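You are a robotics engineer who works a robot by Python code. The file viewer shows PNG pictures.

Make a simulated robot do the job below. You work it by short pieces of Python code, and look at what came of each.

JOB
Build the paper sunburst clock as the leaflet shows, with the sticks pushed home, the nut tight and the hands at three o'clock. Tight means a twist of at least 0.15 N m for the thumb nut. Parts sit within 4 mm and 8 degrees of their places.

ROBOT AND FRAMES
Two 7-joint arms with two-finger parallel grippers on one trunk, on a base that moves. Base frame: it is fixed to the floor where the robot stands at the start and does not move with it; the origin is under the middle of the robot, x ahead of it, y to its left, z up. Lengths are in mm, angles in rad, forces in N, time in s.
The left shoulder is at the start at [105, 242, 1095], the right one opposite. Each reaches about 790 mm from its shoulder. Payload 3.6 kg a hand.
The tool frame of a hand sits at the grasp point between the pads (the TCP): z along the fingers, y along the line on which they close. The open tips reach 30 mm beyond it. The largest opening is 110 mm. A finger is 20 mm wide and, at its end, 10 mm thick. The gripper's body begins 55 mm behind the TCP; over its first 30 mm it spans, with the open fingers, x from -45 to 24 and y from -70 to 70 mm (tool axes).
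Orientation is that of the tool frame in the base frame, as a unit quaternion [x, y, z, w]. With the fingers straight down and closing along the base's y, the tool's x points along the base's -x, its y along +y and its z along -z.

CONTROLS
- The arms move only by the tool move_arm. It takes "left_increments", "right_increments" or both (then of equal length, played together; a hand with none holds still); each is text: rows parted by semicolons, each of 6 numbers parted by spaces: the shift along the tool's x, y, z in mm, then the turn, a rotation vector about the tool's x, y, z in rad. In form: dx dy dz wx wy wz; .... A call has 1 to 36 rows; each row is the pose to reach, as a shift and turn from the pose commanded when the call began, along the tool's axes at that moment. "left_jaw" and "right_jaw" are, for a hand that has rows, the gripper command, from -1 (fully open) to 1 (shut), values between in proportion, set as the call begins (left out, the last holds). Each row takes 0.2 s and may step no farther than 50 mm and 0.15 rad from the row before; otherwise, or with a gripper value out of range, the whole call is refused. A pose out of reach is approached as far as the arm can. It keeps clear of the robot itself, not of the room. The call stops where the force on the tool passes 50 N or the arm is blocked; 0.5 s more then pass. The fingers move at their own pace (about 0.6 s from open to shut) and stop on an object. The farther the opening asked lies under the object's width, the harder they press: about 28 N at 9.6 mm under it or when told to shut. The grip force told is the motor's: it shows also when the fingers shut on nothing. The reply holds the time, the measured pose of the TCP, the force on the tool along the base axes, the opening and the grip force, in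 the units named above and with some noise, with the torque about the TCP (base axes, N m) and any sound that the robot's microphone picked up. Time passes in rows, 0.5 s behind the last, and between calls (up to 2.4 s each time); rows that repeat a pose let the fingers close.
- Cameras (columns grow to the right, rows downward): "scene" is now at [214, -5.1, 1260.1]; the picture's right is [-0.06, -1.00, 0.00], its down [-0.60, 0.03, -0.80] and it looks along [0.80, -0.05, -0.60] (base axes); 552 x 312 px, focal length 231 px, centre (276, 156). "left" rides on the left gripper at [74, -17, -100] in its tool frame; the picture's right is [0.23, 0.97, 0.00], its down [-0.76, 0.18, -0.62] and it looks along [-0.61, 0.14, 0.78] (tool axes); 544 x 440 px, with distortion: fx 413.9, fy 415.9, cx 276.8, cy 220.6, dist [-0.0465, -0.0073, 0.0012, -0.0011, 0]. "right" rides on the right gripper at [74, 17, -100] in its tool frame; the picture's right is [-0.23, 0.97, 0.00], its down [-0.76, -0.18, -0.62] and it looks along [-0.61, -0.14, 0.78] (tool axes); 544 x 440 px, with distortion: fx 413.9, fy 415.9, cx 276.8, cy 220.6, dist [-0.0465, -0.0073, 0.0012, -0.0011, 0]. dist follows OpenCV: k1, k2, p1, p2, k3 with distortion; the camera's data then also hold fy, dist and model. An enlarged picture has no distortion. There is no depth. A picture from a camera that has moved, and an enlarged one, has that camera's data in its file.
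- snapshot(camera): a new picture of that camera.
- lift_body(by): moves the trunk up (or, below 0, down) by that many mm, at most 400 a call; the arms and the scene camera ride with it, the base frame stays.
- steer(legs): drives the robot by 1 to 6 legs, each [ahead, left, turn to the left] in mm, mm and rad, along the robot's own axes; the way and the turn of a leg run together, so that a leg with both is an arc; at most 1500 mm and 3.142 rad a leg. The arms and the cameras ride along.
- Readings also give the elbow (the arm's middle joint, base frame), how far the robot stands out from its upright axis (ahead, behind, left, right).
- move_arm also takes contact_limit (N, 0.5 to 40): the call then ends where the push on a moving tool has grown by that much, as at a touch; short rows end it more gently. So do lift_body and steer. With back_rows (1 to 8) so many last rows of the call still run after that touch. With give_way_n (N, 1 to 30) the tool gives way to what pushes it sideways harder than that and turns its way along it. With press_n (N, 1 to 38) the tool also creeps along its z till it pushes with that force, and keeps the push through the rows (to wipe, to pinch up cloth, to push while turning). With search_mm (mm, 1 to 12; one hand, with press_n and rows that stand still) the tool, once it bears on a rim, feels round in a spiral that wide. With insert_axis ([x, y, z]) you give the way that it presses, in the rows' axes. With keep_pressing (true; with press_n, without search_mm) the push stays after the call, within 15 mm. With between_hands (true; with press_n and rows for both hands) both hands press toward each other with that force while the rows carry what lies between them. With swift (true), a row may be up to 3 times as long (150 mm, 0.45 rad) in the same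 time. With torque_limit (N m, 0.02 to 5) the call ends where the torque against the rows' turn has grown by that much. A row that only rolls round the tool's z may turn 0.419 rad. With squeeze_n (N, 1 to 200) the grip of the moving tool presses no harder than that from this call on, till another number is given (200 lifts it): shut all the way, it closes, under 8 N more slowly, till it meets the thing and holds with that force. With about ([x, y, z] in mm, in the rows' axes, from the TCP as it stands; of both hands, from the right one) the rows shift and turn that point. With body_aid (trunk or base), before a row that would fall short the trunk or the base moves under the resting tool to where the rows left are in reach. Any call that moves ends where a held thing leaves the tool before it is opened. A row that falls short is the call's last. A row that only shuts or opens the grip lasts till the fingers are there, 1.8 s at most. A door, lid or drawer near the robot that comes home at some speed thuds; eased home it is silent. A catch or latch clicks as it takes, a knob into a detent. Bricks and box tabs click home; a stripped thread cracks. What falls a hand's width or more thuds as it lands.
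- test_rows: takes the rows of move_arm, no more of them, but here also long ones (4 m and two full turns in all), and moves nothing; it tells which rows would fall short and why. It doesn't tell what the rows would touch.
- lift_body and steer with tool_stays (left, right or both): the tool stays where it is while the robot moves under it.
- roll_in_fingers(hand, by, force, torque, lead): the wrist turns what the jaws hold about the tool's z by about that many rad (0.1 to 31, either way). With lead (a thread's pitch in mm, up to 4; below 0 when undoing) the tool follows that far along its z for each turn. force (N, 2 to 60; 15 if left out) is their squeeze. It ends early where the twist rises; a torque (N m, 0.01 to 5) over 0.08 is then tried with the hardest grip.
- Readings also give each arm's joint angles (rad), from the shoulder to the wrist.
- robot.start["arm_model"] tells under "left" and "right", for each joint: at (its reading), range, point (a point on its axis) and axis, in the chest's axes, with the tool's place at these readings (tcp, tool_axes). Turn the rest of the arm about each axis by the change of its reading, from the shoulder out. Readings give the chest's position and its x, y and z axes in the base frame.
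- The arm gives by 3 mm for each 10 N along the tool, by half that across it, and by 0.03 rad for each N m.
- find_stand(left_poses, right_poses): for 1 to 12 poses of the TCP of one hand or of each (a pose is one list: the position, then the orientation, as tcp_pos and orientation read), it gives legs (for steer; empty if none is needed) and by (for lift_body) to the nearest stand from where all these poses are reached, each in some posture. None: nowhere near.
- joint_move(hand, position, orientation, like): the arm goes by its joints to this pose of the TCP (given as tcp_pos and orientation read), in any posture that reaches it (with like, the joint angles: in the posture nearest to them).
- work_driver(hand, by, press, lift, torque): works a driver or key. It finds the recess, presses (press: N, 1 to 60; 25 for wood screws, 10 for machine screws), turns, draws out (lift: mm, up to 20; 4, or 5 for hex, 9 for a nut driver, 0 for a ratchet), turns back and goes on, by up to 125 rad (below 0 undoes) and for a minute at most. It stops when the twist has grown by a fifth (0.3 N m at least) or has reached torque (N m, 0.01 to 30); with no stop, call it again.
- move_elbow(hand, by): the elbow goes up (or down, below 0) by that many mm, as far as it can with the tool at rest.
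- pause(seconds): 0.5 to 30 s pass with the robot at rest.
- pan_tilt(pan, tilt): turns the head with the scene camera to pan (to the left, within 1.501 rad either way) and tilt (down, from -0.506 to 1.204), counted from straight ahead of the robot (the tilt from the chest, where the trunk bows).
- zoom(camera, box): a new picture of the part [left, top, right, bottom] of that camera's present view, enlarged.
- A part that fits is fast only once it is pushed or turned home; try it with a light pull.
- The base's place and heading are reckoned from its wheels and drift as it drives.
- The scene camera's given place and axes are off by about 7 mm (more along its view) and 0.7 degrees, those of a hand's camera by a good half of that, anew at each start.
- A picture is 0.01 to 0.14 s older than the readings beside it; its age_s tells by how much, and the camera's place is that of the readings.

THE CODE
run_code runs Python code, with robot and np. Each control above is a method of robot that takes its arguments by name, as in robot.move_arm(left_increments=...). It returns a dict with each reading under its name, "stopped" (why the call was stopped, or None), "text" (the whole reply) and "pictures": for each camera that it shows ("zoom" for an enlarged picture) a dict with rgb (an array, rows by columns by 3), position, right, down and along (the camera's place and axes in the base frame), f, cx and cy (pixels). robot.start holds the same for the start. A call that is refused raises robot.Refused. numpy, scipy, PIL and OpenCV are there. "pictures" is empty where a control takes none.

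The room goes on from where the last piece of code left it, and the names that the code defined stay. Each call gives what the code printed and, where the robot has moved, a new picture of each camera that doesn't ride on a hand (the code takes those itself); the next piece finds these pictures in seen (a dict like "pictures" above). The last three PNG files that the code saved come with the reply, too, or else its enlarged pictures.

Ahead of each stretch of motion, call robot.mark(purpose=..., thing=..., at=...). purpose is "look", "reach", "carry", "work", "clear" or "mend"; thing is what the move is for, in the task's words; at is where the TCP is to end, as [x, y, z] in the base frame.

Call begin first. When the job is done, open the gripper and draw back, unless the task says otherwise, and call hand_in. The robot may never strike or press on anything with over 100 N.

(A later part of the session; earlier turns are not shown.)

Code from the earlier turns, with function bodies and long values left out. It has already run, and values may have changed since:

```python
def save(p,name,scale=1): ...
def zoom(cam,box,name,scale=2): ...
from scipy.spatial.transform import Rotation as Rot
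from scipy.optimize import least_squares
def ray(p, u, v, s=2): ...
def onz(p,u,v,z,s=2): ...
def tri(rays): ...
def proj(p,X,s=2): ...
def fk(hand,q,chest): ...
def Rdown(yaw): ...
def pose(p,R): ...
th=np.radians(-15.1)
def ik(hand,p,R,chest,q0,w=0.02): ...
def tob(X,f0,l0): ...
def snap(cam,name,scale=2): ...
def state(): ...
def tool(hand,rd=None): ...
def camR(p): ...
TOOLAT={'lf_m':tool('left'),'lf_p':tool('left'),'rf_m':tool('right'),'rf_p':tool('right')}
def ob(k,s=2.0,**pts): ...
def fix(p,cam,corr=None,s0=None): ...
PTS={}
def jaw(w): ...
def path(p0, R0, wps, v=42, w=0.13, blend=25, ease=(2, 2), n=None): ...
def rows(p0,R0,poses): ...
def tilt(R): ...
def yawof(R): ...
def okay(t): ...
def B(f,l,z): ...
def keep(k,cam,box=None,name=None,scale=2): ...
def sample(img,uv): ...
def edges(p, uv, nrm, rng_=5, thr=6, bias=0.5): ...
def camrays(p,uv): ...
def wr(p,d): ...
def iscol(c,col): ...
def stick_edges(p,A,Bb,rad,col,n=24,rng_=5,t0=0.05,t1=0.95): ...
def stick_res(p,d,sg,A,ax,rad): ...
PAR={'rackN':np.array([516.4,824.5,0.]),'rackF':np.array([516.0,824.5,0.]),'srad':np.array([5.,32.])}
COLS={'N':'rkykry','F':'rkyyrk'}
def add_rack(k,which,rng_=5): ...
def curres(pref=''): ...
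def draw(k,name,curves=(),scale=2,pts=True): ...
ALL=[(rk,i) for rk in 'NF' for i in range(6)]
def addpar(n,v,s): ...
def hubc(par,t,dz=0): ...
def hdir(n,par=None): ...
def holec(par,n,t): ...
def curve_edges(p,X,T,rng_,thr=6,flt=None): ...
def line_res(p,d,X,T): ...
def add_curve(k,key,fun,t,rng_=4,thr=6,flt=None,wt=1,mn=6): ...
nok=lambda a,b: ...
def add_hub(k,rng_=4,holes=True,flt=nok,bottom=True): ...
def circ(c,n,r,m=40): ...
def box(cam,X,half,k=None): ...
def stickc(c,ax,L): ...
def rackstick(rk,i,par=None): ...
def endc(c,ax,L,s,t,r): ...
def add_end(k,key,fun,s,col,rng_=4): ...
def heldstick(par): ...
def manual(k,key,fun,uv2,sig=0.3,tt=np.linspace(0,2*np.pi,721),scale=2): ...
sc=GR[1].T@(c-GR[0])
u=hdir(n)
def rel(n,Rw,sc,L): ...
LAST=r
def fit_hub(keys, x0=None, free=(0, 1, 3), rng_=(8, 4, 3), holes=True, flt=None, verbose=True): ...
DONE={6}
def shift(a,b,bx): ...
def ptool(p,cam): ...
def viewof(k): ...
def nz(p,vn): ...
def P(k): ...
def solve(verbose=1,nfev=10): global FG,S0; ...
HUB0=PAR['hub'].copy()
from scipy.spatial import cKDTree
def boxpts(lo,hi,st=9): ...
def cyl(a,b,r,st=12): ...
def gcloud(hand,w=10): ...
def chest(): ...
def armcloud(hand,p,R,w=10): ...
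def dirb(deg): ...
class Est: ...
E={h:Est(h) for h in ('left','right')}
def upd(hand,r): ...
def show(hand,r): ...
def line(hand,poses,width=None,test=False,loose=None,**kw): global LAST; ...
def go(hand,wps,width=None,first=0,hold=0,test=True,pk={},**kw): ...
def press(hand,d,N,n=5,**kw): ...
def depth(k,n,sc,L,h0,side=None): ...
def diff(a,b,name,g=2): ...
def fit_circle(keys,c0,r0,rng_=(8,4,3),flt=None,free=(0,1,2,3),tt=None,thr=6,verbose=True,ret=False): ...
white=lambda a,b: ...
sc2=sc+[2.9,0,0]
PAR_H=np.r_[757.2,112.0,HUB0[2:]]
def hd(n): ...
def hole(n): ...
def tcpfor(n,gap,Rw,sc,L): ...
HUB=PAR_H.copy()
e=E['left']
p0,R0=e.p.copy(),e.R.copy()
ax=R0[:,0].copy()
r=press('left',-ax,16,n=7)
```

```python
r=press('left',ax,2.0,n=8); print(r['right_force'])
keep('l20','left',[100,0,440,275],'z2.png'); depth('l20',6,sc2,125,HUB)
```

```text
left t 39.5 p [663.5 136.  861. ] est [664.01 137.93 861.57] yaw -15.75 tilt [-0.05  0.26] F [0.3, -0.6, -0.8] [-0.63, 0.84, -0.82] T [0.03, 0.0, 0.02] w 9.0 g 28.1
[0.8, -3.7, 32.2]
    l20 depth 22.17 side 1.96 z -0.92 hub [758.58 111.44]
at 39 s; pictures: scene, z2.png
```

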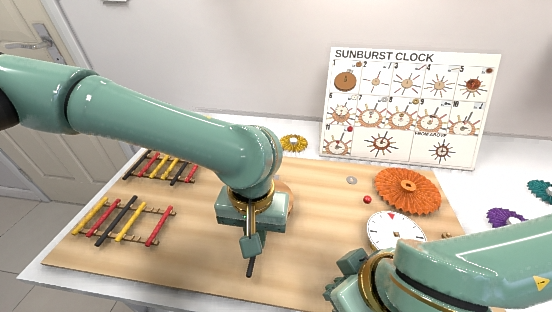

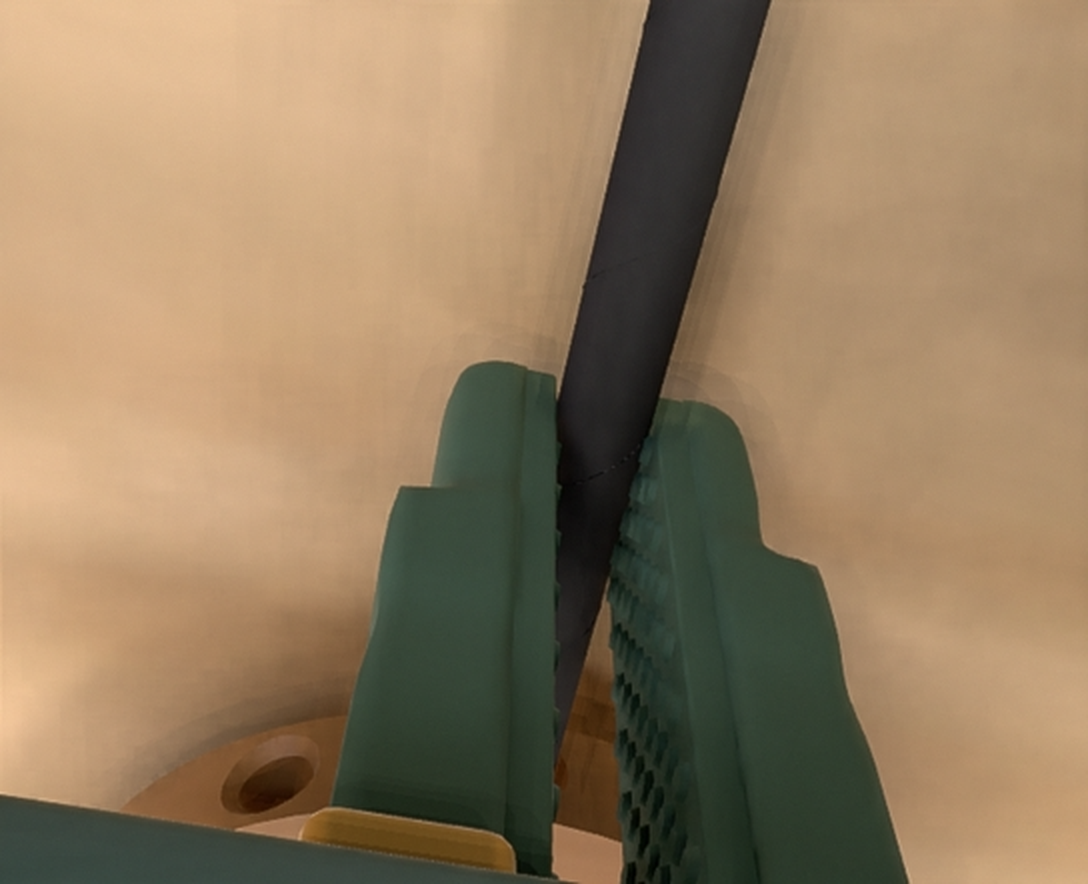

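```python
robot.mark(purpose='work',thing='black stick',at=(E['left'].p-ax*6).tolist())
r=press('left',-ax,12,n=6)
keep('l21','left',[100,0,440,275]); depth('l21',6,sc2,125,HUB)
BS=np.array([6*np.cos(th),6*np.sin(th),0.])   # board shift x,y, turn (mrad) about the hub's first place
def bt(X,bs=None):
    bs=BS if bs is None else bs; c=np.r_[HUB0[:2],0]; return (np.asarray(X)-c)@Rot.from_euler('z',bs[2]/1000).as_matrix().T+c+[bs[0],bs[1],0]
def stick(rk,i,bs=None):
    c,a,L=rackstick(rk,i); c2=bt(c,bs); return c2,bt(c+a,bs)-c2,(125 if L>110 else 95)
LEFT=[s for s in ALL if s!=('N',1)]
def fit_board(keys,rng_=(5,3),prior=(2,2,6)):
    b=BS.copy(); x=BS.copy()
    for rg in rng_:
        it=[]
        for k in keys:
            p=P(k)
            for rk,i in LEFT:
                c,a,L=stick(rk,i,x); col=COLS[rk][i]
                if (c-p['position'])@p['along']<40: continue
                e,sg=stick_edges(p,c-a*L/2,c+a*L/2,4.92,col,rng_=rg)
                if len(e)>7: it.append(lambda x,p=p,d=camrays(p,e),sg=sg,rk=rk,i=i:stick_res(p,d,sg,*stick(rk,i,x)[:2],4.92))
                for s in (1,-1):
                    Ee=c+s*a*L/2; v=Ee-p['position']; v/=np.linalg.norm(v)
                    if v@p['along']<0.3: continue
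                    t=np.linspace(0,2*np.pi,72,endpoint=False); X,T=endc(c,a,L,s,t,3.8); o=s*a-v*(v@(s*a)); q=(X-Ee)@o; t=t[q>0.75*q.max()]
                    e,ok=curve_edges(p,*endc(c,a,L,s,t,3.8),rg,6,lambda A,Bq:iscol(A,col)^iscol(Bq,col))
                    if ok.sum()>8: it.append(lambda x,p=p,d=camrays(p,e[ok]),t=t[ok],s=s,rk=rk,i=i:line_res(p,d,*endc(*stick(rk,i,x),s,t,3.8)))
        s=least_squares(lambda x:np.concatenate([f(x) for f in it]+[(x-b)/prior]),x,loss='cauchy',f_scale=0.1*rg); x=s.x
    print('board',x,'n',len(s.fun),'med %.2f'%np.median(np.abs(s.fun))); return x
keep('s21_racks','scene',[40,140,250,260],'z1.png')
x=fit_board(['s21_racks'],rng_=(6,4,3))
for k in ('s12_parts','s13_parts','s15_parts'):
    c=fit_circle([k],bt(PTS['dialc']),55.1,flt=white,free=(0,1),rng_=(4,3),verbose=False); w=fit_circle([k],bt(PTS['washer']),13,free=(0,1,3),rng_=(4,3),verbose=False); print(c[:2]-PTS['dialc'][:2],w[:2]-PTS['washer'][:2],w[3])
```

```text
left t 40.8 p [669.6 135.7 861.9] est [671.45 135.75 861.67] yaw -15.75 tilt [-0.04  0.27] F [-11.4, 4.4, 1.0] [-4.81, 2.24, 0.05] T [0.12, 0.29, 0.09] w 9.0 g 28.3
    l21 depth 29.22 side 1.78 z -0.62 hub [757.67 113.1 ]
board [ 5.61 -2.21 -2.47] n 829 med 0.16
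[ 5.76 -1.82] [ 4.84 -1.6 ] 14.70467427427966
[ 5.97 -1.92] [ 4.88 -1.67] 14.737977733752025
[ 5.99 -2.  ] [ 5.   -2.04] 14.662305369339396
at 41 s; pictures: scene, z1.png
```

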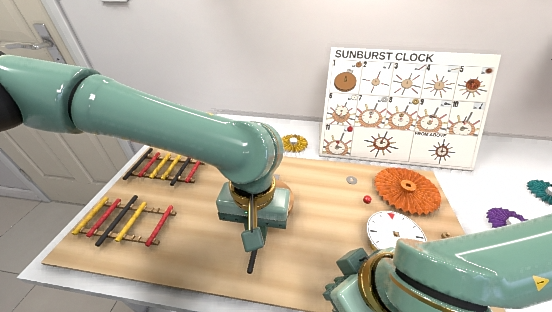

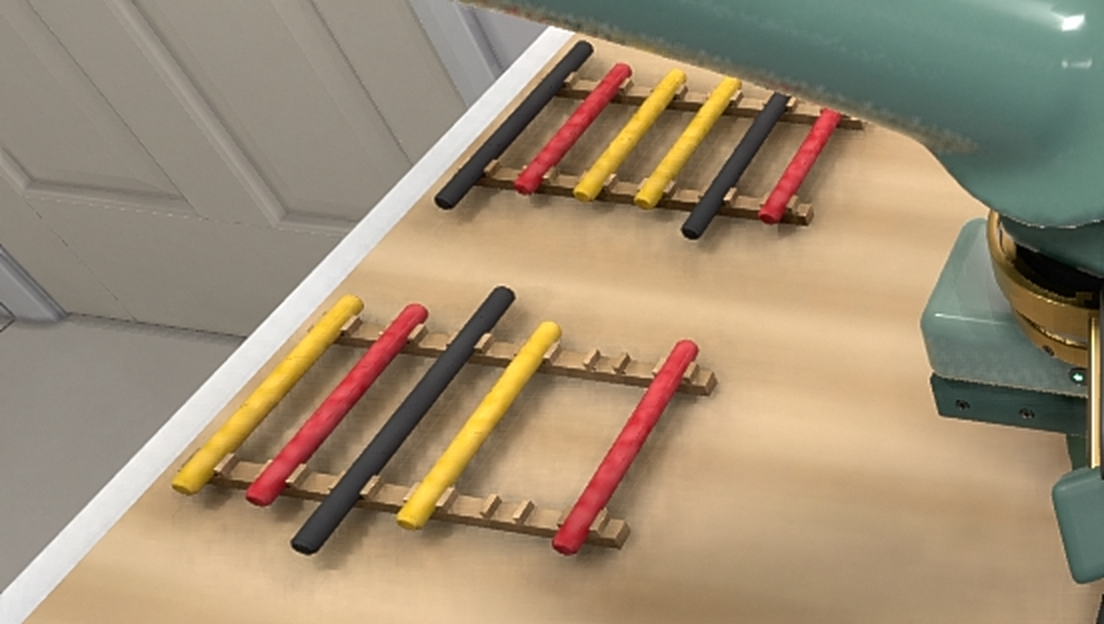

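```python
BS=np.array([5.6,-2.1,-1.5]); HUB=np.r_[758.1,111.9,HUB0[2],-6.5,60]
def path(p0,R0,wps,v=44,w=0.135,blend=30,k0=0.8,k1=0.5,v0=9,v1=6):
    Ps=[np.array(p0,float)]+[np.array(a[0],float) for a in wps]; Rs=[R0]+[a[1] for a in wps]
    X=np.hstack([np.array(Ps),np.array([Rot.from_matrix(R@R0.T).as_rotvec() for R in Rs])]); D=[X[0]]
    for i in range(1,len(X)-1):
        a,b,c=X[i-1],X[i],X[i+1]; la=np.linalg.norm((b-a)[:3])+1e-6; lc=np.linalg.norm((c-b)[:3])+1e-6
        bl=blend[i-1] if hasattr(blend,'__len__') else blend
        A=b+(a-b)*min(bl/la,0.5 if i>1 else 0.6); C=b+(c-b)*min(bl/lc,0.5 if i<len(X)-2 else 0.6)
        D+=[(1-t)**2*A+2*t*(1-t)*b+t*t*C for t in np.linspace(0,1,12)]
    D.append(X[-1]); D=np.array(D); L=lambda d:np.maximum(np.linalg.norm(d[:,:3],axis=1),np.linalg.norm(d[:,3:],axis=1)*v/w)
    s=np.r_[0,np.cumsum(L(np.diff(D,axis=0))+1e-9)]; ss=np.linspace(0,s[-1],400); m=(ss[1:]+ss[:-1])/2
    T=np.r_[0,np.cumsum(np.diff(ss)/np.minimum(v,np.minimum(v0+k0*m,v1+k1*(s[-1]-m))))]; N=max(1,int(np.ceil(T[-1]-0.02)))
    uu=np.interp(np.arange(1,N+1)/N*T[-1],T,ss); Y=np.stack([np.interp(uu,s,D[:,j]) for j in range(6)],1)
    return [(y[:3],Rot.from_rotvec(y[3:]).as_matrix()@R0) for y in Y]
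def nowcloud(hand,w=10):
    p,R=tool(hand); pts=fk(hand,LAST[hand+'_joint angles'],chest())[2]
    return np.vstack([gcloud(hand,w)@R.T+p,cyl(pts[5],pts[3],52,20),cyl(pts[3],pts[1],60,30)])
ps_=P('s12_parts'); a_=onz(ps_,365,188,805); b_=onz(ps_,995,250,805); print('leaflet foot',tob(a_,0,0),tob(b_,0,0))
LEAF=np.array([a_+(b_-a_)*t+[0,0,z] for t in np.linspace(0,1,40) for z in np.linspace(0,260,27)])
def obstacles(other):
    ob_=[nowcloud(other),LEAF,np.c_[np.tile(HUB[:2],(12,1)),np.linspace(848,893,12)]]
    return [cKDTree(o) for o in ob_]
def clear(hand,ps,w,held=None):
    T=obstacles('right' if hand=='left' else 'left'); G=gcloud(hand,w)
    if held is not None: G=np.vstack([G,held])
    out=np.array([[t.query(G@R.T+p)[0].min() for t in T] for p,R in ps]); return out.min(0).round()
def sdir(): return th-0.0037+BS[2]/1000
def reach_stick(rk,i,off,first=1):
    c,a,L=stick(rk,i); g=np.r_[(c+a*off)[:2],847.8]; Rg=Rdown(sdir()); e=E['left']
    d=g[:2]-e.p[:2]; t=np.clip((HUB[:2]-e.p[:2])@d/(d@d),0,1); near=np.linalg.norm(e.p[:2]+t*d-HUB[:2])<60
    wps=[(np.r_[e.p[:2],950 if near else 912],e.R),(np.r_[g[:2],935 if near else 910],Rg),(g,Rg)]
    ps=[(e.p,e.R)]*first+path(e.p,e.R,wps,blend=(35,35)); cl=clear('left',ps,21); print('rows',len(ps),'clear',cl); assert cl.min()>12
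    robot.mark(purpose='reach',thing={'k':'black','r':'red','y':'yellow'}[COLS[rk][i]]+' stick',at=g.tolist())
    return line('left',ps,width=21,test=True)
def look_stick(k,rk,i,name='z1.png'):
    keep(k,'left',[100,0,440,275]); p=P(k); c,a,L=stick(rk,i); t,R=TOOLAT[k]
    e,sg=stick_edges(p,c-a*L/2,c+a*L/2,4.92,COLS[rk][i],rng_=14,n=40); d=camrays(p,e); lat=np.cross([0,0,1.],a)
    s=least_squares(lambda x:stick_res(p,d,sg,c+lat*x[0],a+lat*x[1]/100,4.92),[0,0],loss='cauchy',f_scale=0.3)
    cc=R.T@(c+lat*s.x[0]-t); print('   stick in tool',cc,'shift',s.x,'n',len(e))
    if name: draw(k,name,stickc(c,a,L))
    return cc
reach_stick('F',1,15)
look_stick('l22','F',1)
keep('s22_hub','scene',[190,165,340,312],'z2.png');
```

```text
leaflet foot [917.37 185.44 805.  ] [ 915.3  -232.25  805.  ]
rows 14 clear [ 57. 234.  48.]
left t 45.1 p [919.1 320.4 848.3] est [918.69 319.92 848.1 ] yaw -15.34 tilt [ 0.01 -0.04] F [-0.4, 0.2, 0.3]  T [0.02, 0.01, 0.01] w 20.8 g 0.1
   stick in tool [15.23 -1.26 23.55] shift [0.15 0.06] n 45
at 45 s; pictures: scene, z1.png, z2.png
```

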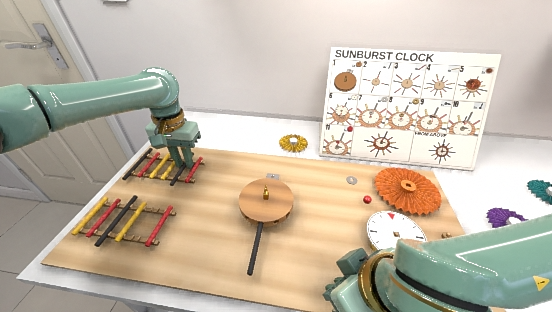

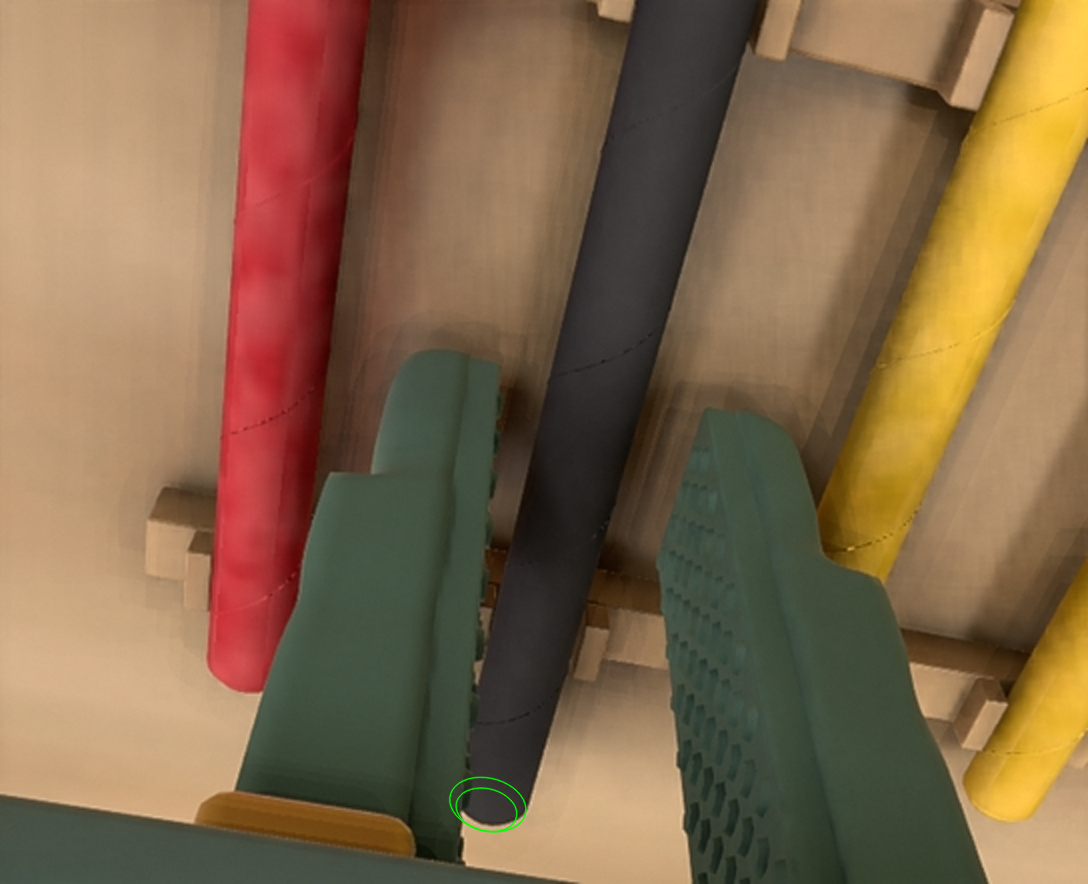

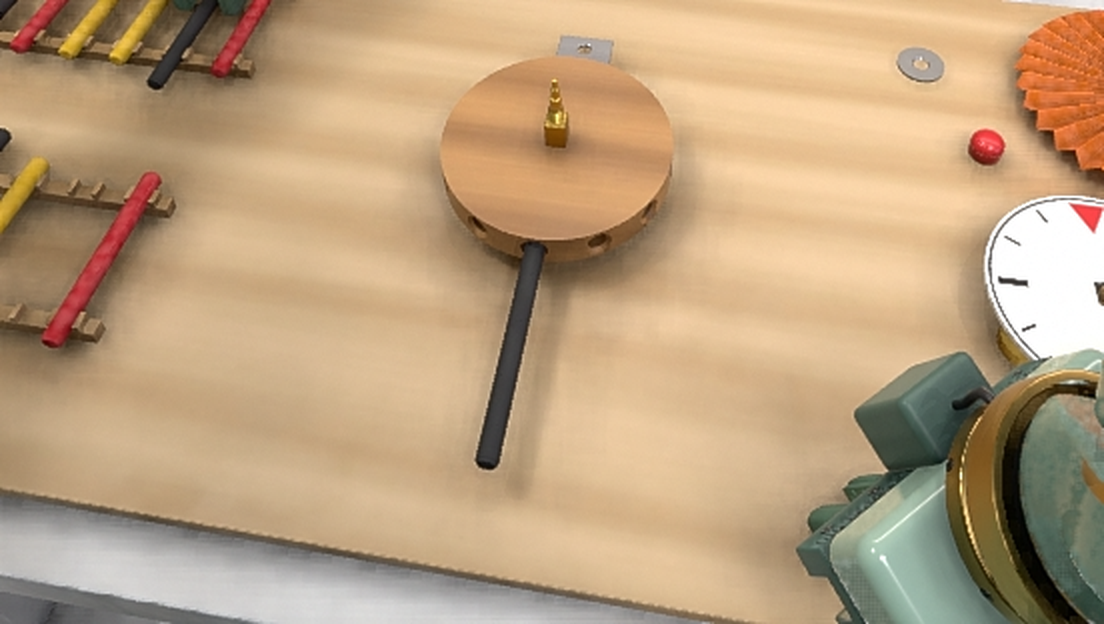

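```python
HCOL=lambda n:'kry'[n%3]
def seated(k,n,h,verbose=True,rng_=(10,4)):
    p=P(k); col=HCOL(n); L=125 if col=='k' else 95; par=dict(PAR,hub=h); u=hdir(n,par); w=np.cross([0,0,1.],u); H=np.r_[h[:2],h[2]-9]+60*u; x=np.array([27.,0.])
    def st(x): a=u+w*x[1]/100; a/=np.linalg.norm(a); return H+a*(L/2-x[0]),a,L
    for rg in rng_:
        c,a,_=st(x); e,sg=stick_edges(p,c-a*L/2,c+a*L/2,4.92,col,rng_=min(rg,5),t0=0.45); d=camrays(p,e) if len(e) else None
        Ee=c+a*L/2; v=Ee-p['position']; v/=np.linalg.norm(v); t=np.linspace(0,2*np.pi,72,endpoint=False); X,T=endc(c,a,L,1,t,3.8); o=a-v*(v@a); q=(X-Ee)@o; t=t[q>0.75*q.max()]
        e2,ok=curve_edges(p,*endc(c,a,L,1,t,3.8),rg,6,lambda A,Bq:iscol(A,col)^iscol(Bq,col))
        if ok.sum()<5 or d is None: 
            if verbose: print('   stick',n,'not seen')
            return None
        d2=camrays(p,e2[ok]); t=t[ok]
        x=least_squares(lambda x:np.r_[stick_res(p,d,sg,*st(x)[:2],4.92),line_res(p,d2,*endc(*st(x),1,t,3.8))],x,loss='cauchy',f_scale=0.3).x
    if verbose: print('   stick',n,'depth %.1f swing %.1f deg'%(x[0],np.degrees(x[1]/100)))
    return x
keep('s22b','scene',[210,170,324,234]); h=fit_hub(['s22b'],HUB); seated('s22_hub',6,h)
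HS=[h]
def carry_stick(rk,i,n,yawdeg,cc,gap=4):
    c,a,L=stick(rk,i); e=E['left']; Rw=Rdown(th+HUB[3]/1000+np.radians(yawdeg))
    p1=e.p+e.R@np.array([0,cc[1]*0.8,0]); scn=np.array([cc[0],0,e.p[2]-824.72]); u=hd(n)
    pre=tcpfor(n,gap,Rw,scn,L); far=tcpfor(n,gap+9,Rw,scn,L)
    d=far[:2]-e.p[:2]; t=np.clip((HUB[:2]-e.p[:2])@d/(d@d),0,1); near=np.linalg.norm(e.p[:2]+t*d-HUB[:2])<L/2+35
    big=abs(yawdeg)>100
    wps=[(np.r_[p1[:2],940 if near else 915],e.R),(np.r_[far[:2],945 if near else 915],Rw),(far,Rw),(pre,Rw)]
    ps=[(p1,e.R)]+path(p1,e.R,wps,blend=(35,30,14)); held=cyl(scn-[L/2,0,0],scn+[L/2,0,0],5,5)
    cl=clear('left',ps,10,held); print('rows',len(ps),'clear',cl); assert cl.min()>10
    robot.mark(purpose='carry',thing={'k':'black','r':'red','y':'yellow'}[COLS[rk][i]]+' stick',at=pre.tolist())
    line('left',ps,width=0,test=True); LEFT.remove((rk,i)); return dict(n=n,Rw=Rw,sc=scn,L=L,name={'k':'black','r':'red','y':'yellow'}[COLS[rk][i]]+' stick')
cc=np.array([15.9,-1.26,23.2])
J=carry_stick('F',1,0,0,cc)
keep('l23','left',None,'z1.png');
```

```text
hub [758.73 111.37 847.49  -3.54  60.  ] n 226 med|r| 0.08
   stick 6 depth 24.9 swing 0.2 deg
rows 13 clear [202.  50.  64.]
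TEST: left hand would fall short: row 10, 11 (row 10: the arm is stretched; short by 8.0 mm and 0.0 rad; another posture of the arm reaches the last pose; with body_aid the robot looks for a place from which the rows are in reach)
Traceback (most recent call last):
  File "code51", line 31, in <module>
    J=carry_stick('F',1,0,0,cc)
  File "code51", line 29, in carry_stick
    line('left',ps,width=0,test=True); LEFT.remove((rk,i)); return dict(n=n,Rw=Rw,sc=scn,L=L,name={'k':'black','r':'red','y':'yellow'}[COLS[rk][i]]+' stick')
    ~~~~^^^^^^^^^^^^^^^^^^^^^^^^^^^^^
  File "code40", line 31, in line
    if not okay(t): print('TEST:',t['text']); raise RuntimeError('rows fall short')
                                              ^^^^^^^^^^^^^^^^^^^^^^^^^^^^^^^^^^^^^
RuntimeError: rows fall short
at 45 s; pictures: scene, 151_zoom.png
```

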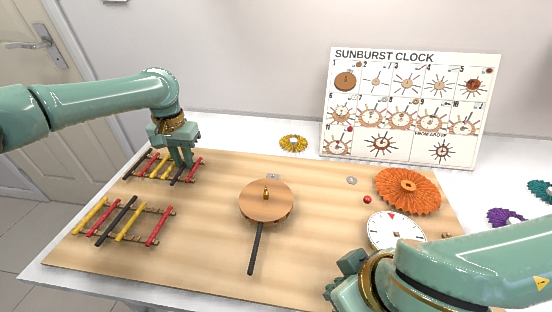

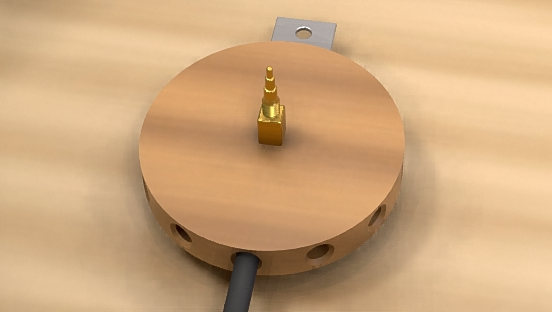

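```python
HUB=np.r_[758.3,111.7,HUB0[2],-5.5,60]
e=E['left']; g=e.p+e.R@np.array([20,-1.1,-0.8])
robot.mark(purpose='reach',thing='black stick',at=g.tolist())
go('left',[(g,e.R)],pk=dict(v0=14,v1=10))
cc=look_stick('l23','F',1,None)
J=carry_stick('F',1,0,0,np.array([-4.1,cc[1]*0.5,0]))
keep('l24','left',None,'z1.png');
```

```text
left t 46.0 p [899.  323.5 848.5] est [899.01 323.93 849.06] yaw -15.30 tilt [-0.   -0.13] F [-0.4, 0.4, 0.3]  T [-0.02, 0.01, -0.03] w 20.8 g 0.0
   stick in tool [-4.88  0.13 23.81] shift [-0.75 -0.02] n 53
rows 13 clear [188.  61.  64.]
left t 49.3 p [878.   78.2 863.7] est [877.04  78.7  863.37] yaw -15.32 tilt [0.03 0.03] F [0.3, -0.6, 0.2]  T [-0.02, 0.03, 0.02] w 8.9 g 27.5
at 49 s; pictures: scene, z1.png
```

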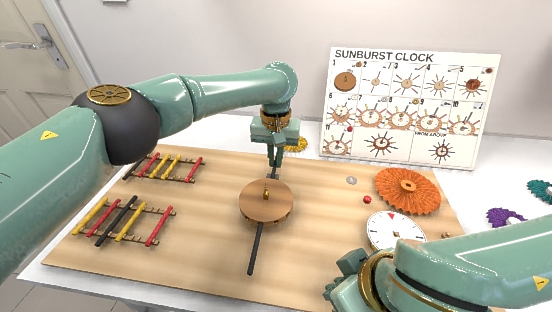

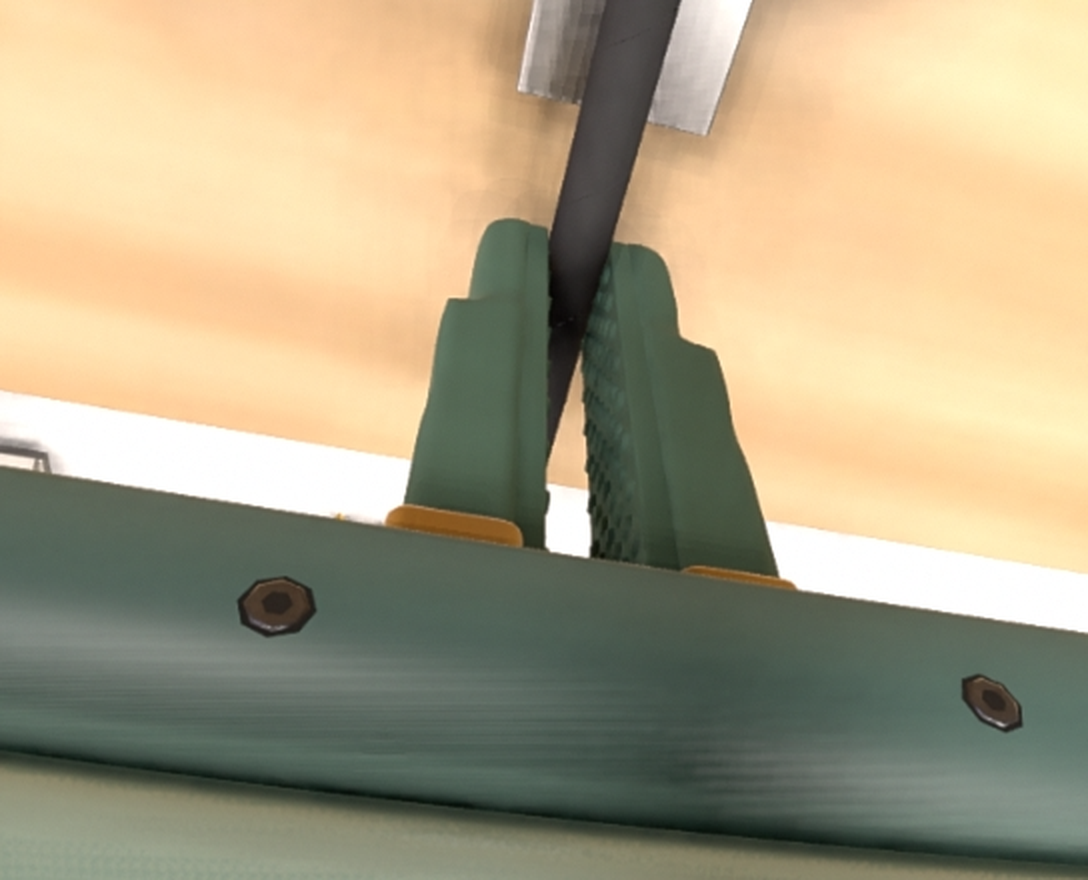

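```python
def push(J,N=12,n=12):
    u=hd(J['n']); e=E['left']; tg=tcpfor(J['n'],4,J['Rw'],J['sc'],J['L']); d=tg-e.p; d-=u*(d@u)
    robot.mark(purpose='work',thing=J['name'],at=tcpfor(J['n'],-26,J['Rw'],J['sc'],J['L']).tolist())
    r=line('left',[(e.p+d,J['Rw'])]*n,loose=u,press_n=N,insert_axis=[float(x) for x in e.R.T@(-u)])
    return rel(J)
def rel(J):
    u=hd(J['n']); w=np.cross([0,0,1.],u); p1,R=tool('left'); p2,_=ptool(robot.snapshot(camera='left')['pictures']['left'],'left'); p=(p1+p2)/2
    tip=p+R@J['sc']-R[:,0]*np.sign(R[:,0]@u)*J['L']/2; d=tip-hole(J['n']); F=np.array(LAST['left_force'])
    print('   tip: depth %.1f side %.1f up %.1f | F along %.1f side %.1f up %.1f | right'%(-d@u,d@w,d[2],F@u,F@w,F[2]),LAST['right_force']); return -d@u,F@u
push(J,14,13)
keep('l25','left',None,'z1.png');
```

```text
left t 52.2 p [846.8  86.3 863.2] est [846.32  87.38 862.63] yaw -15.41 tilt [ 0.03 -0.04] F [3.6, -1.3, 1.1] [0.88, 0.61, 0.49] T [0.01, -0.06, -0.02] w 8.9 g 28.4
   tip: depth 26.4 side -0.3 up -0.4 | F along 3.8 side -0.3 up 1.1 | right [-0.2, -2.2, 33.6]
at 52 s; pictures: scene, z1.png
```

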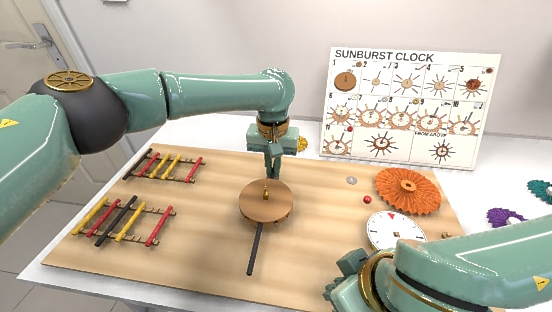

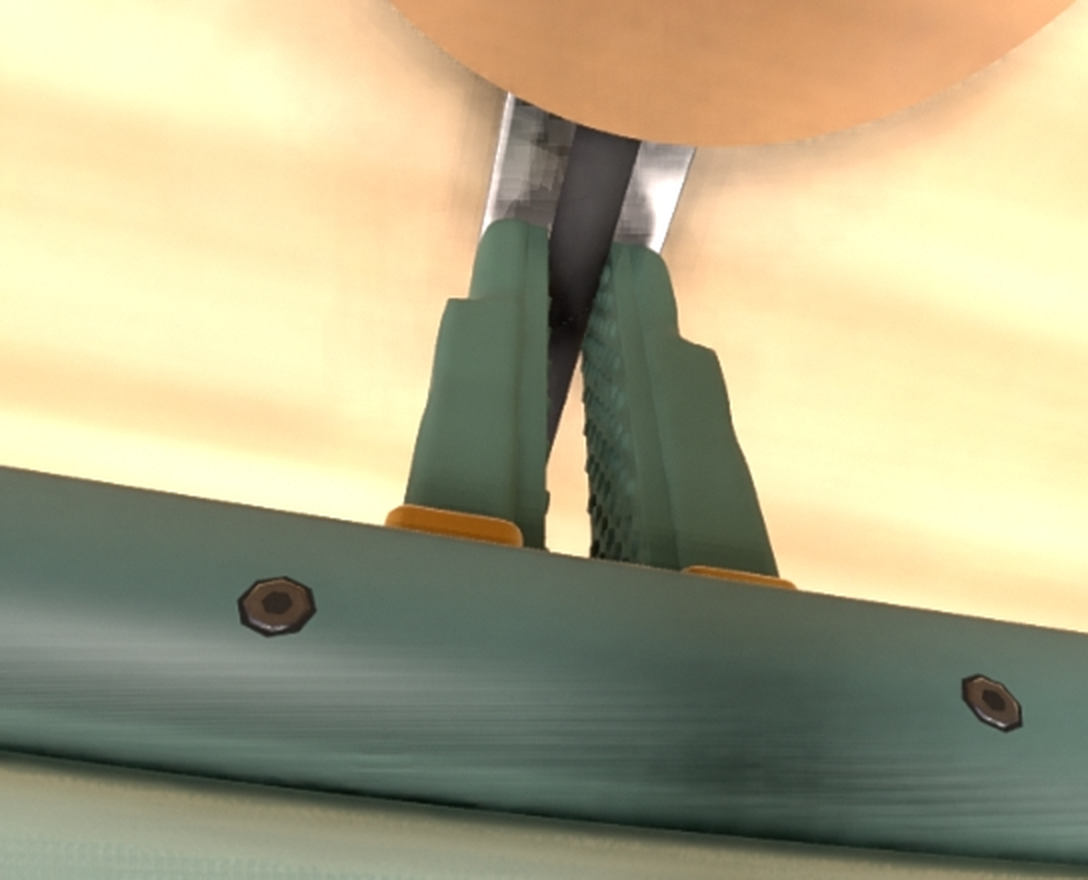

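```python
DONE.add(0); u=hd(0)
press('left',-u,14,n=5); rel(J)
keep('l26','left',[100,0,440,275]); depth('l26',0,J['sc'],125,HUB)
press('left',u,2,n=6); rel(J)
keep('l27','left',[100,0,440,275]); depth('l27',0,J['sc'],125,HUB)
diff('l26','l27','z1.png')
```

```text
left t 53.4 p [845.4  87.6 864.4] est [844.    88.08 862.92] yaw -15.40 tilt [ 0.02 -0.06] F [11.8, -4.5, 1.3] [10.04, -1.92, 1.21] T [-0.1, -0.31, -0.03] w 8.9 g 27.9
   tip: depth 27.3 side -0.3 up 0.7 | F along 12.6 side -1.2 up 1.3 | right [-1.2, -1.4, 33.7]
    l26 depth 27.78 side -0.45 z 0.76 hub [758.41 111.73]
left t 54.8 p [849.2  86.2 861.8] est [849.26  86.48 862.71] yaw -15.42 tilt [0.08 0.  ] F [-0.6, 1.7, 0.1] [1.73, 0.74, 1.23] T [0.03, 0.09, -0.06] w 8.9 g 27.9
   tip: depth 24.1 side -0.5 up -0.5 | F along -1.0 side 1.5 up 0.1 | right [1.4, -2.6, 32.2]
    l27 depth 24.67 side -0.53 z -0.90 hub [758.94 111.67]
at 55 s; pictures: scene, z1.png
```

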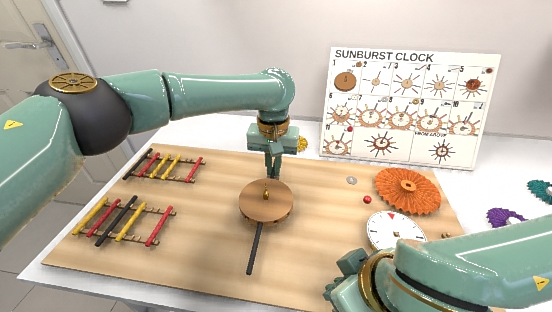

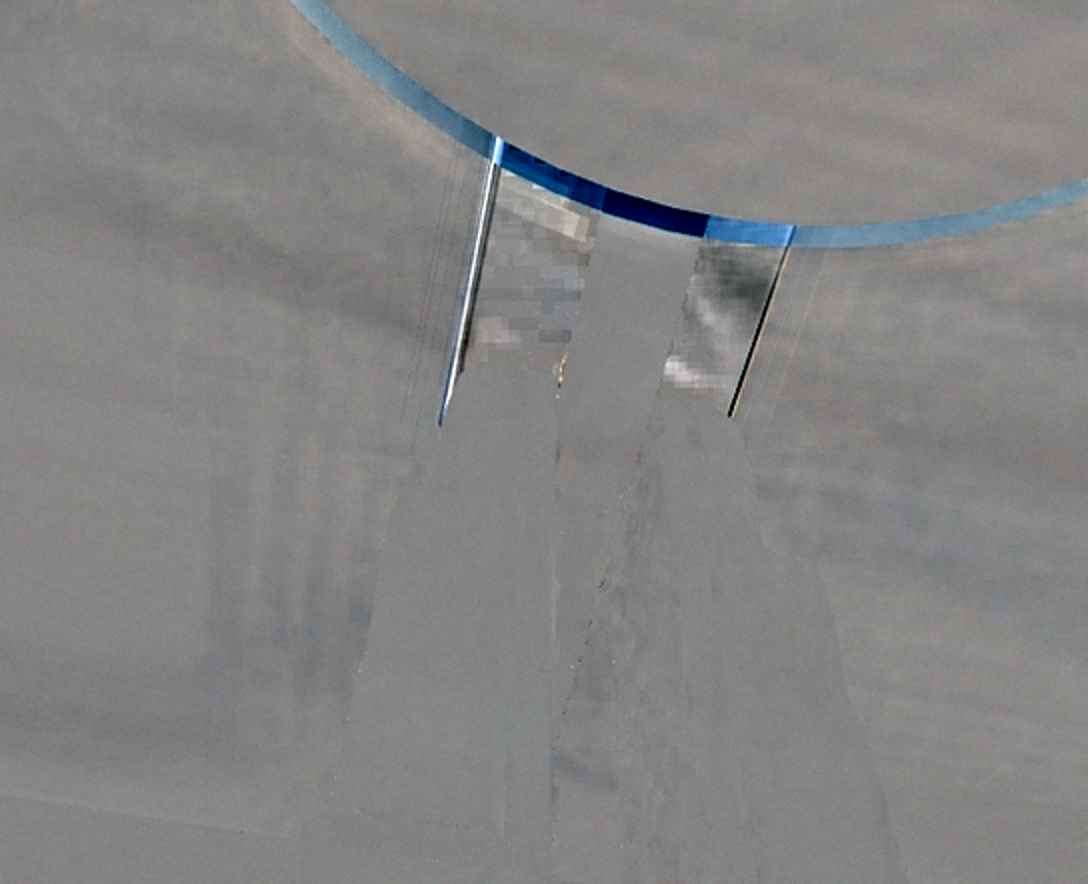

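```python
press('left',-u,9,n=4); rel(J)
keep('l28','left',[100,0,440,275]); depth('l28',0,J['sc'],125,HUB)
reach_stick('N',3,0)
cc=look_stick('l29','N',3,None)
def survey(tag,name='z2.png',ns=None):
    keep(tag+'h','scene',[210,170,324,234]); h=fit_hub([tag+'h'],HUB); HS.append(h)
    keep(tag+'a','scene',[130,140,400,292],name); h=fit_hub([tag+'a'],h,free=(0,1),verbose=False)
    out={}
    for n in (ns or sorted(DONE)):
        X=hole(n)+hd(n)*(70 if n%3==0 else 45); keep(tag+'n','scene',box('scene',X,55)); out[n]=seated(tag+'n',n,HS[-1])
    return out
survey('s29');
```

```text
left t 55.8 p [846.5  87.2 863.2] est [844.87  87.62 862.83] yaw -15.41 tilt [ 0.08 -0.02] F [7.4, 0.5, 0.7] [3.22, 0.74, 0.55] T [0.04, -0.15, -0.15] w 8.9 g 28.0
   tip: depth 27.4 side -0.1 up 0.3 | F along 7.0 side 2.4 up 0.7 | right [-0.5, -2.5, 33.2]
    l28 depth 25.62 side -0.47 z 0.04 hub [757.3  112.22]
rows 15 clear [164.  93.  58.]
left t 60.4 p [756.  429.7 847.7] est [756.24 430.07 847.39] yaw -15.40 tilt [-0.12  0.03] F [0.4, -0.6, -0.2]  T [0.01, 0.01, 0.0] w 20.7 g 0.0
   stick in tool [-1.08  0.39 22.97] shift [-0.16 -0.14] n 53
hub [758.23 111.97 847.49  -7.78  60.  ] n 215 med|r| 0.06
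   stick 0 depth 29.8 swing -0.4 deg
   stick 6 depth 24.8 swing 1.0 deg
at 60 s; pictures: scene, z2.png
```

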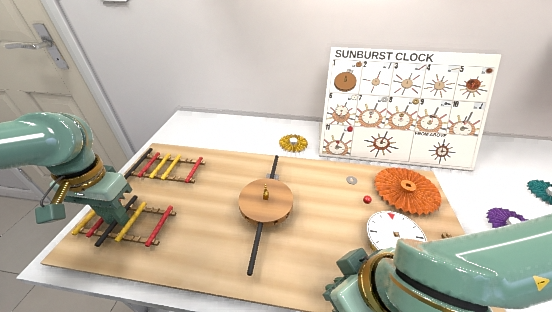

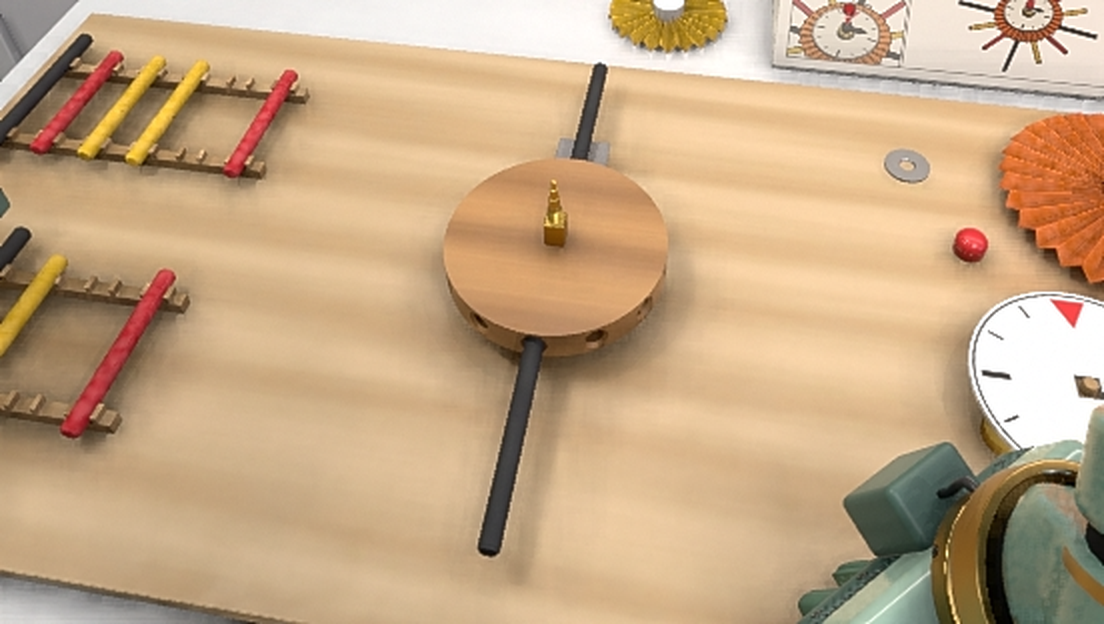

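```python
def push(J):
    u=hd(J['n']); f=lambda g:(tcpfor(J['n'],g,J['Rw'],J['sc'],J['L']),J['Rw'])
    robot.mark(purpose='work',thing=J['name'],at=f(-28)[0].tolist())
    r=line('left',[f(g) for g in (1,-3,-8,-13,-18,-22.5,-26,-28.3)],contact_limit=17)
    d,F=rel(J)
    if d<23 or r['stopped']: raise RuntimeError('stick did not go in as planned')
    if F<4.5: press('left',-u,9,n=4); d,F=rel(J)
    DONE.add(J['n'])
HUB=np.r_[758.2,111.9,HUB0[2],-6,60]
J=carry_stick('N',3,9,-90,np.array([-0.3,0.2,0]))
keep('s30','scene',box('scene',hole(9)+hd(9)*20,46),'z1.png')
push(J)
keep('l31','left',[100,0,440,275],'z2.png');
```

```text
rows 18 clear [207. 246.  64.]
left t 64.6 p [792.1 233.2 860.8] est [791.61 233.62 860.8 ] yaw -105.40 tilt [-0.09 -0.19] F [0.1, 0.4, -0.3]  T [-0.02, 0.0, -0.01] w 8.6 g 28.2
left t 66.5 p [785.6 207.3 859.7] est [783.87 203.94 860.73] yaw -105.45 tilt [ 0.02 -0.  ] F [1.7, 10.3, 2.7]  T [0.14, -0.04, -0.03] w 8.6 g 28.4
   tip: depth 23.7 side -0.4 up -0.7 | F along 10.4 side 1.1 up 2.7 | right [0.1, -5.3, 32.5]
at 67 s; pictures: scene, z1.png, z2.png
```

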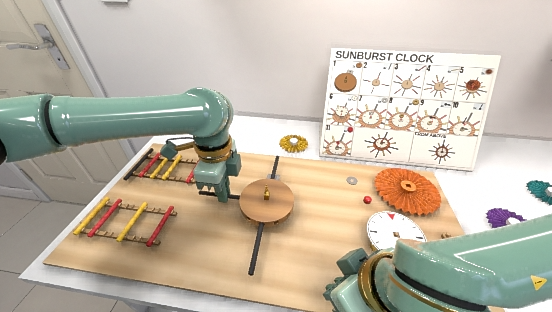

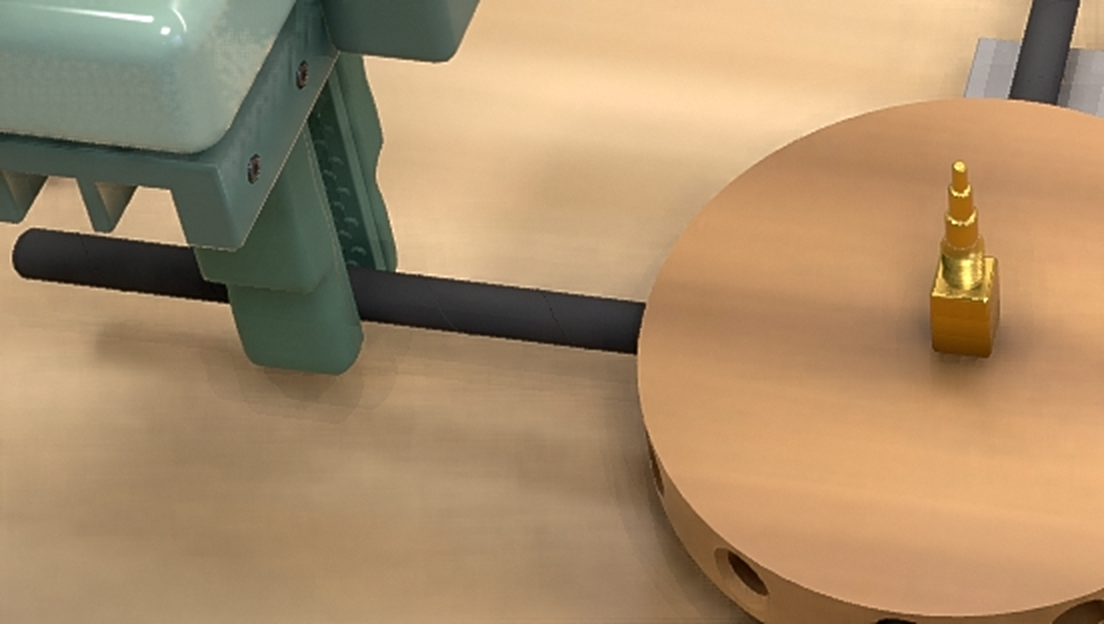

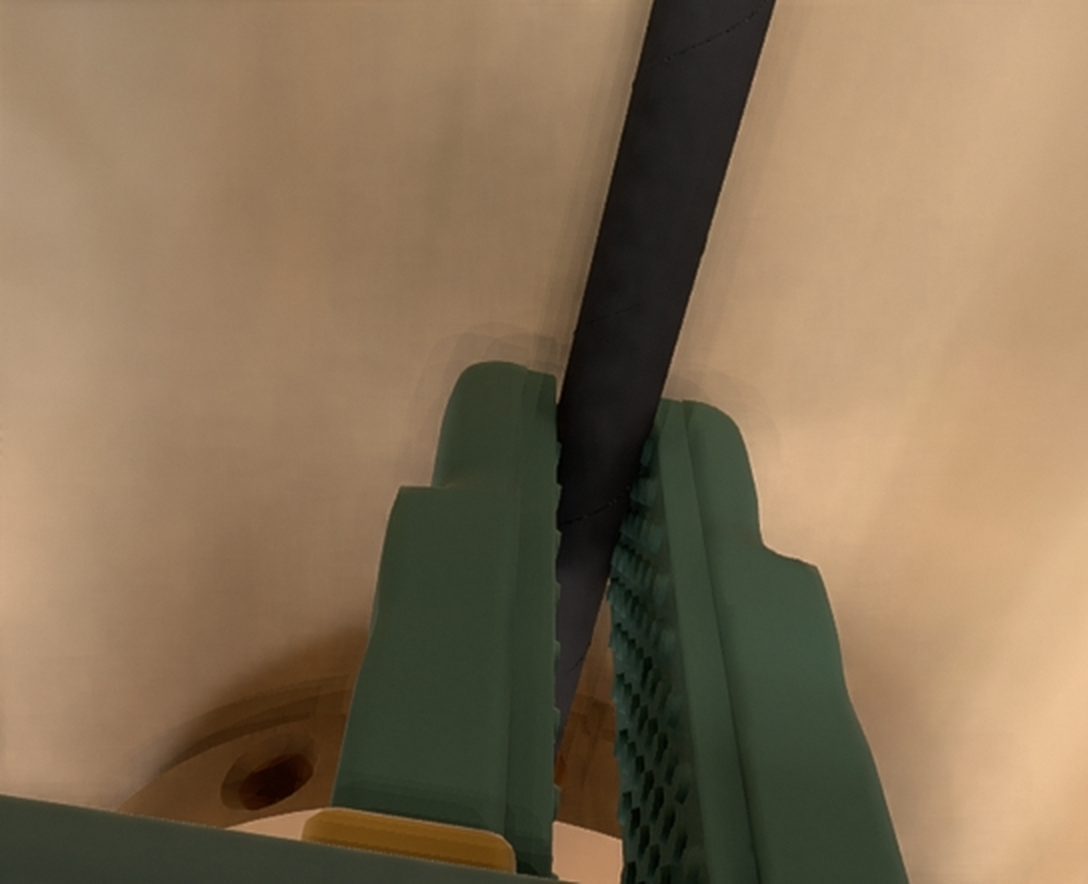

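```python
keep('s31','scene',box('scene',hole(9)+hd(9)*10,55))
h=fit_hub(['s31'],HUB,free=(0,1)); seated('s31',9,h); 
p,R=tool('left'); c=p+R@J['sc']
draw('s31','z1.png',stickc(c,R[:,0],125)+[hubc(dict(hub=h),np.linspace(0,6.3,100))[0]])
depth('l31',9,J['sc'],125,HUB)
h30=fit_hub(['s30'],HUB,free=(0,1)); draw('s30','z2.png',stickc(tcpfor(9,4,J['Rw'],J['sc'],125)+J['Rw']@J['sc'],J['Rw'][:,0],125)+[hubc(dict(hub=h30),np.linspace(0,6.3,100))[0]])
```

```text
hub [758.2  111.41 847.49  -6.    60.  ] n 186 med|r| 0.08
   stick 9 depth 25.7 swing -0.2 deg
    l31 depth 23.75 side -1.35 z -1.71 hub [757.91 112.28]
hub [758.2  112.   847.49  -6.    60.  ] n 105 med|r| 0.03
at 67 s; pictures: z1.png, z2.png
```

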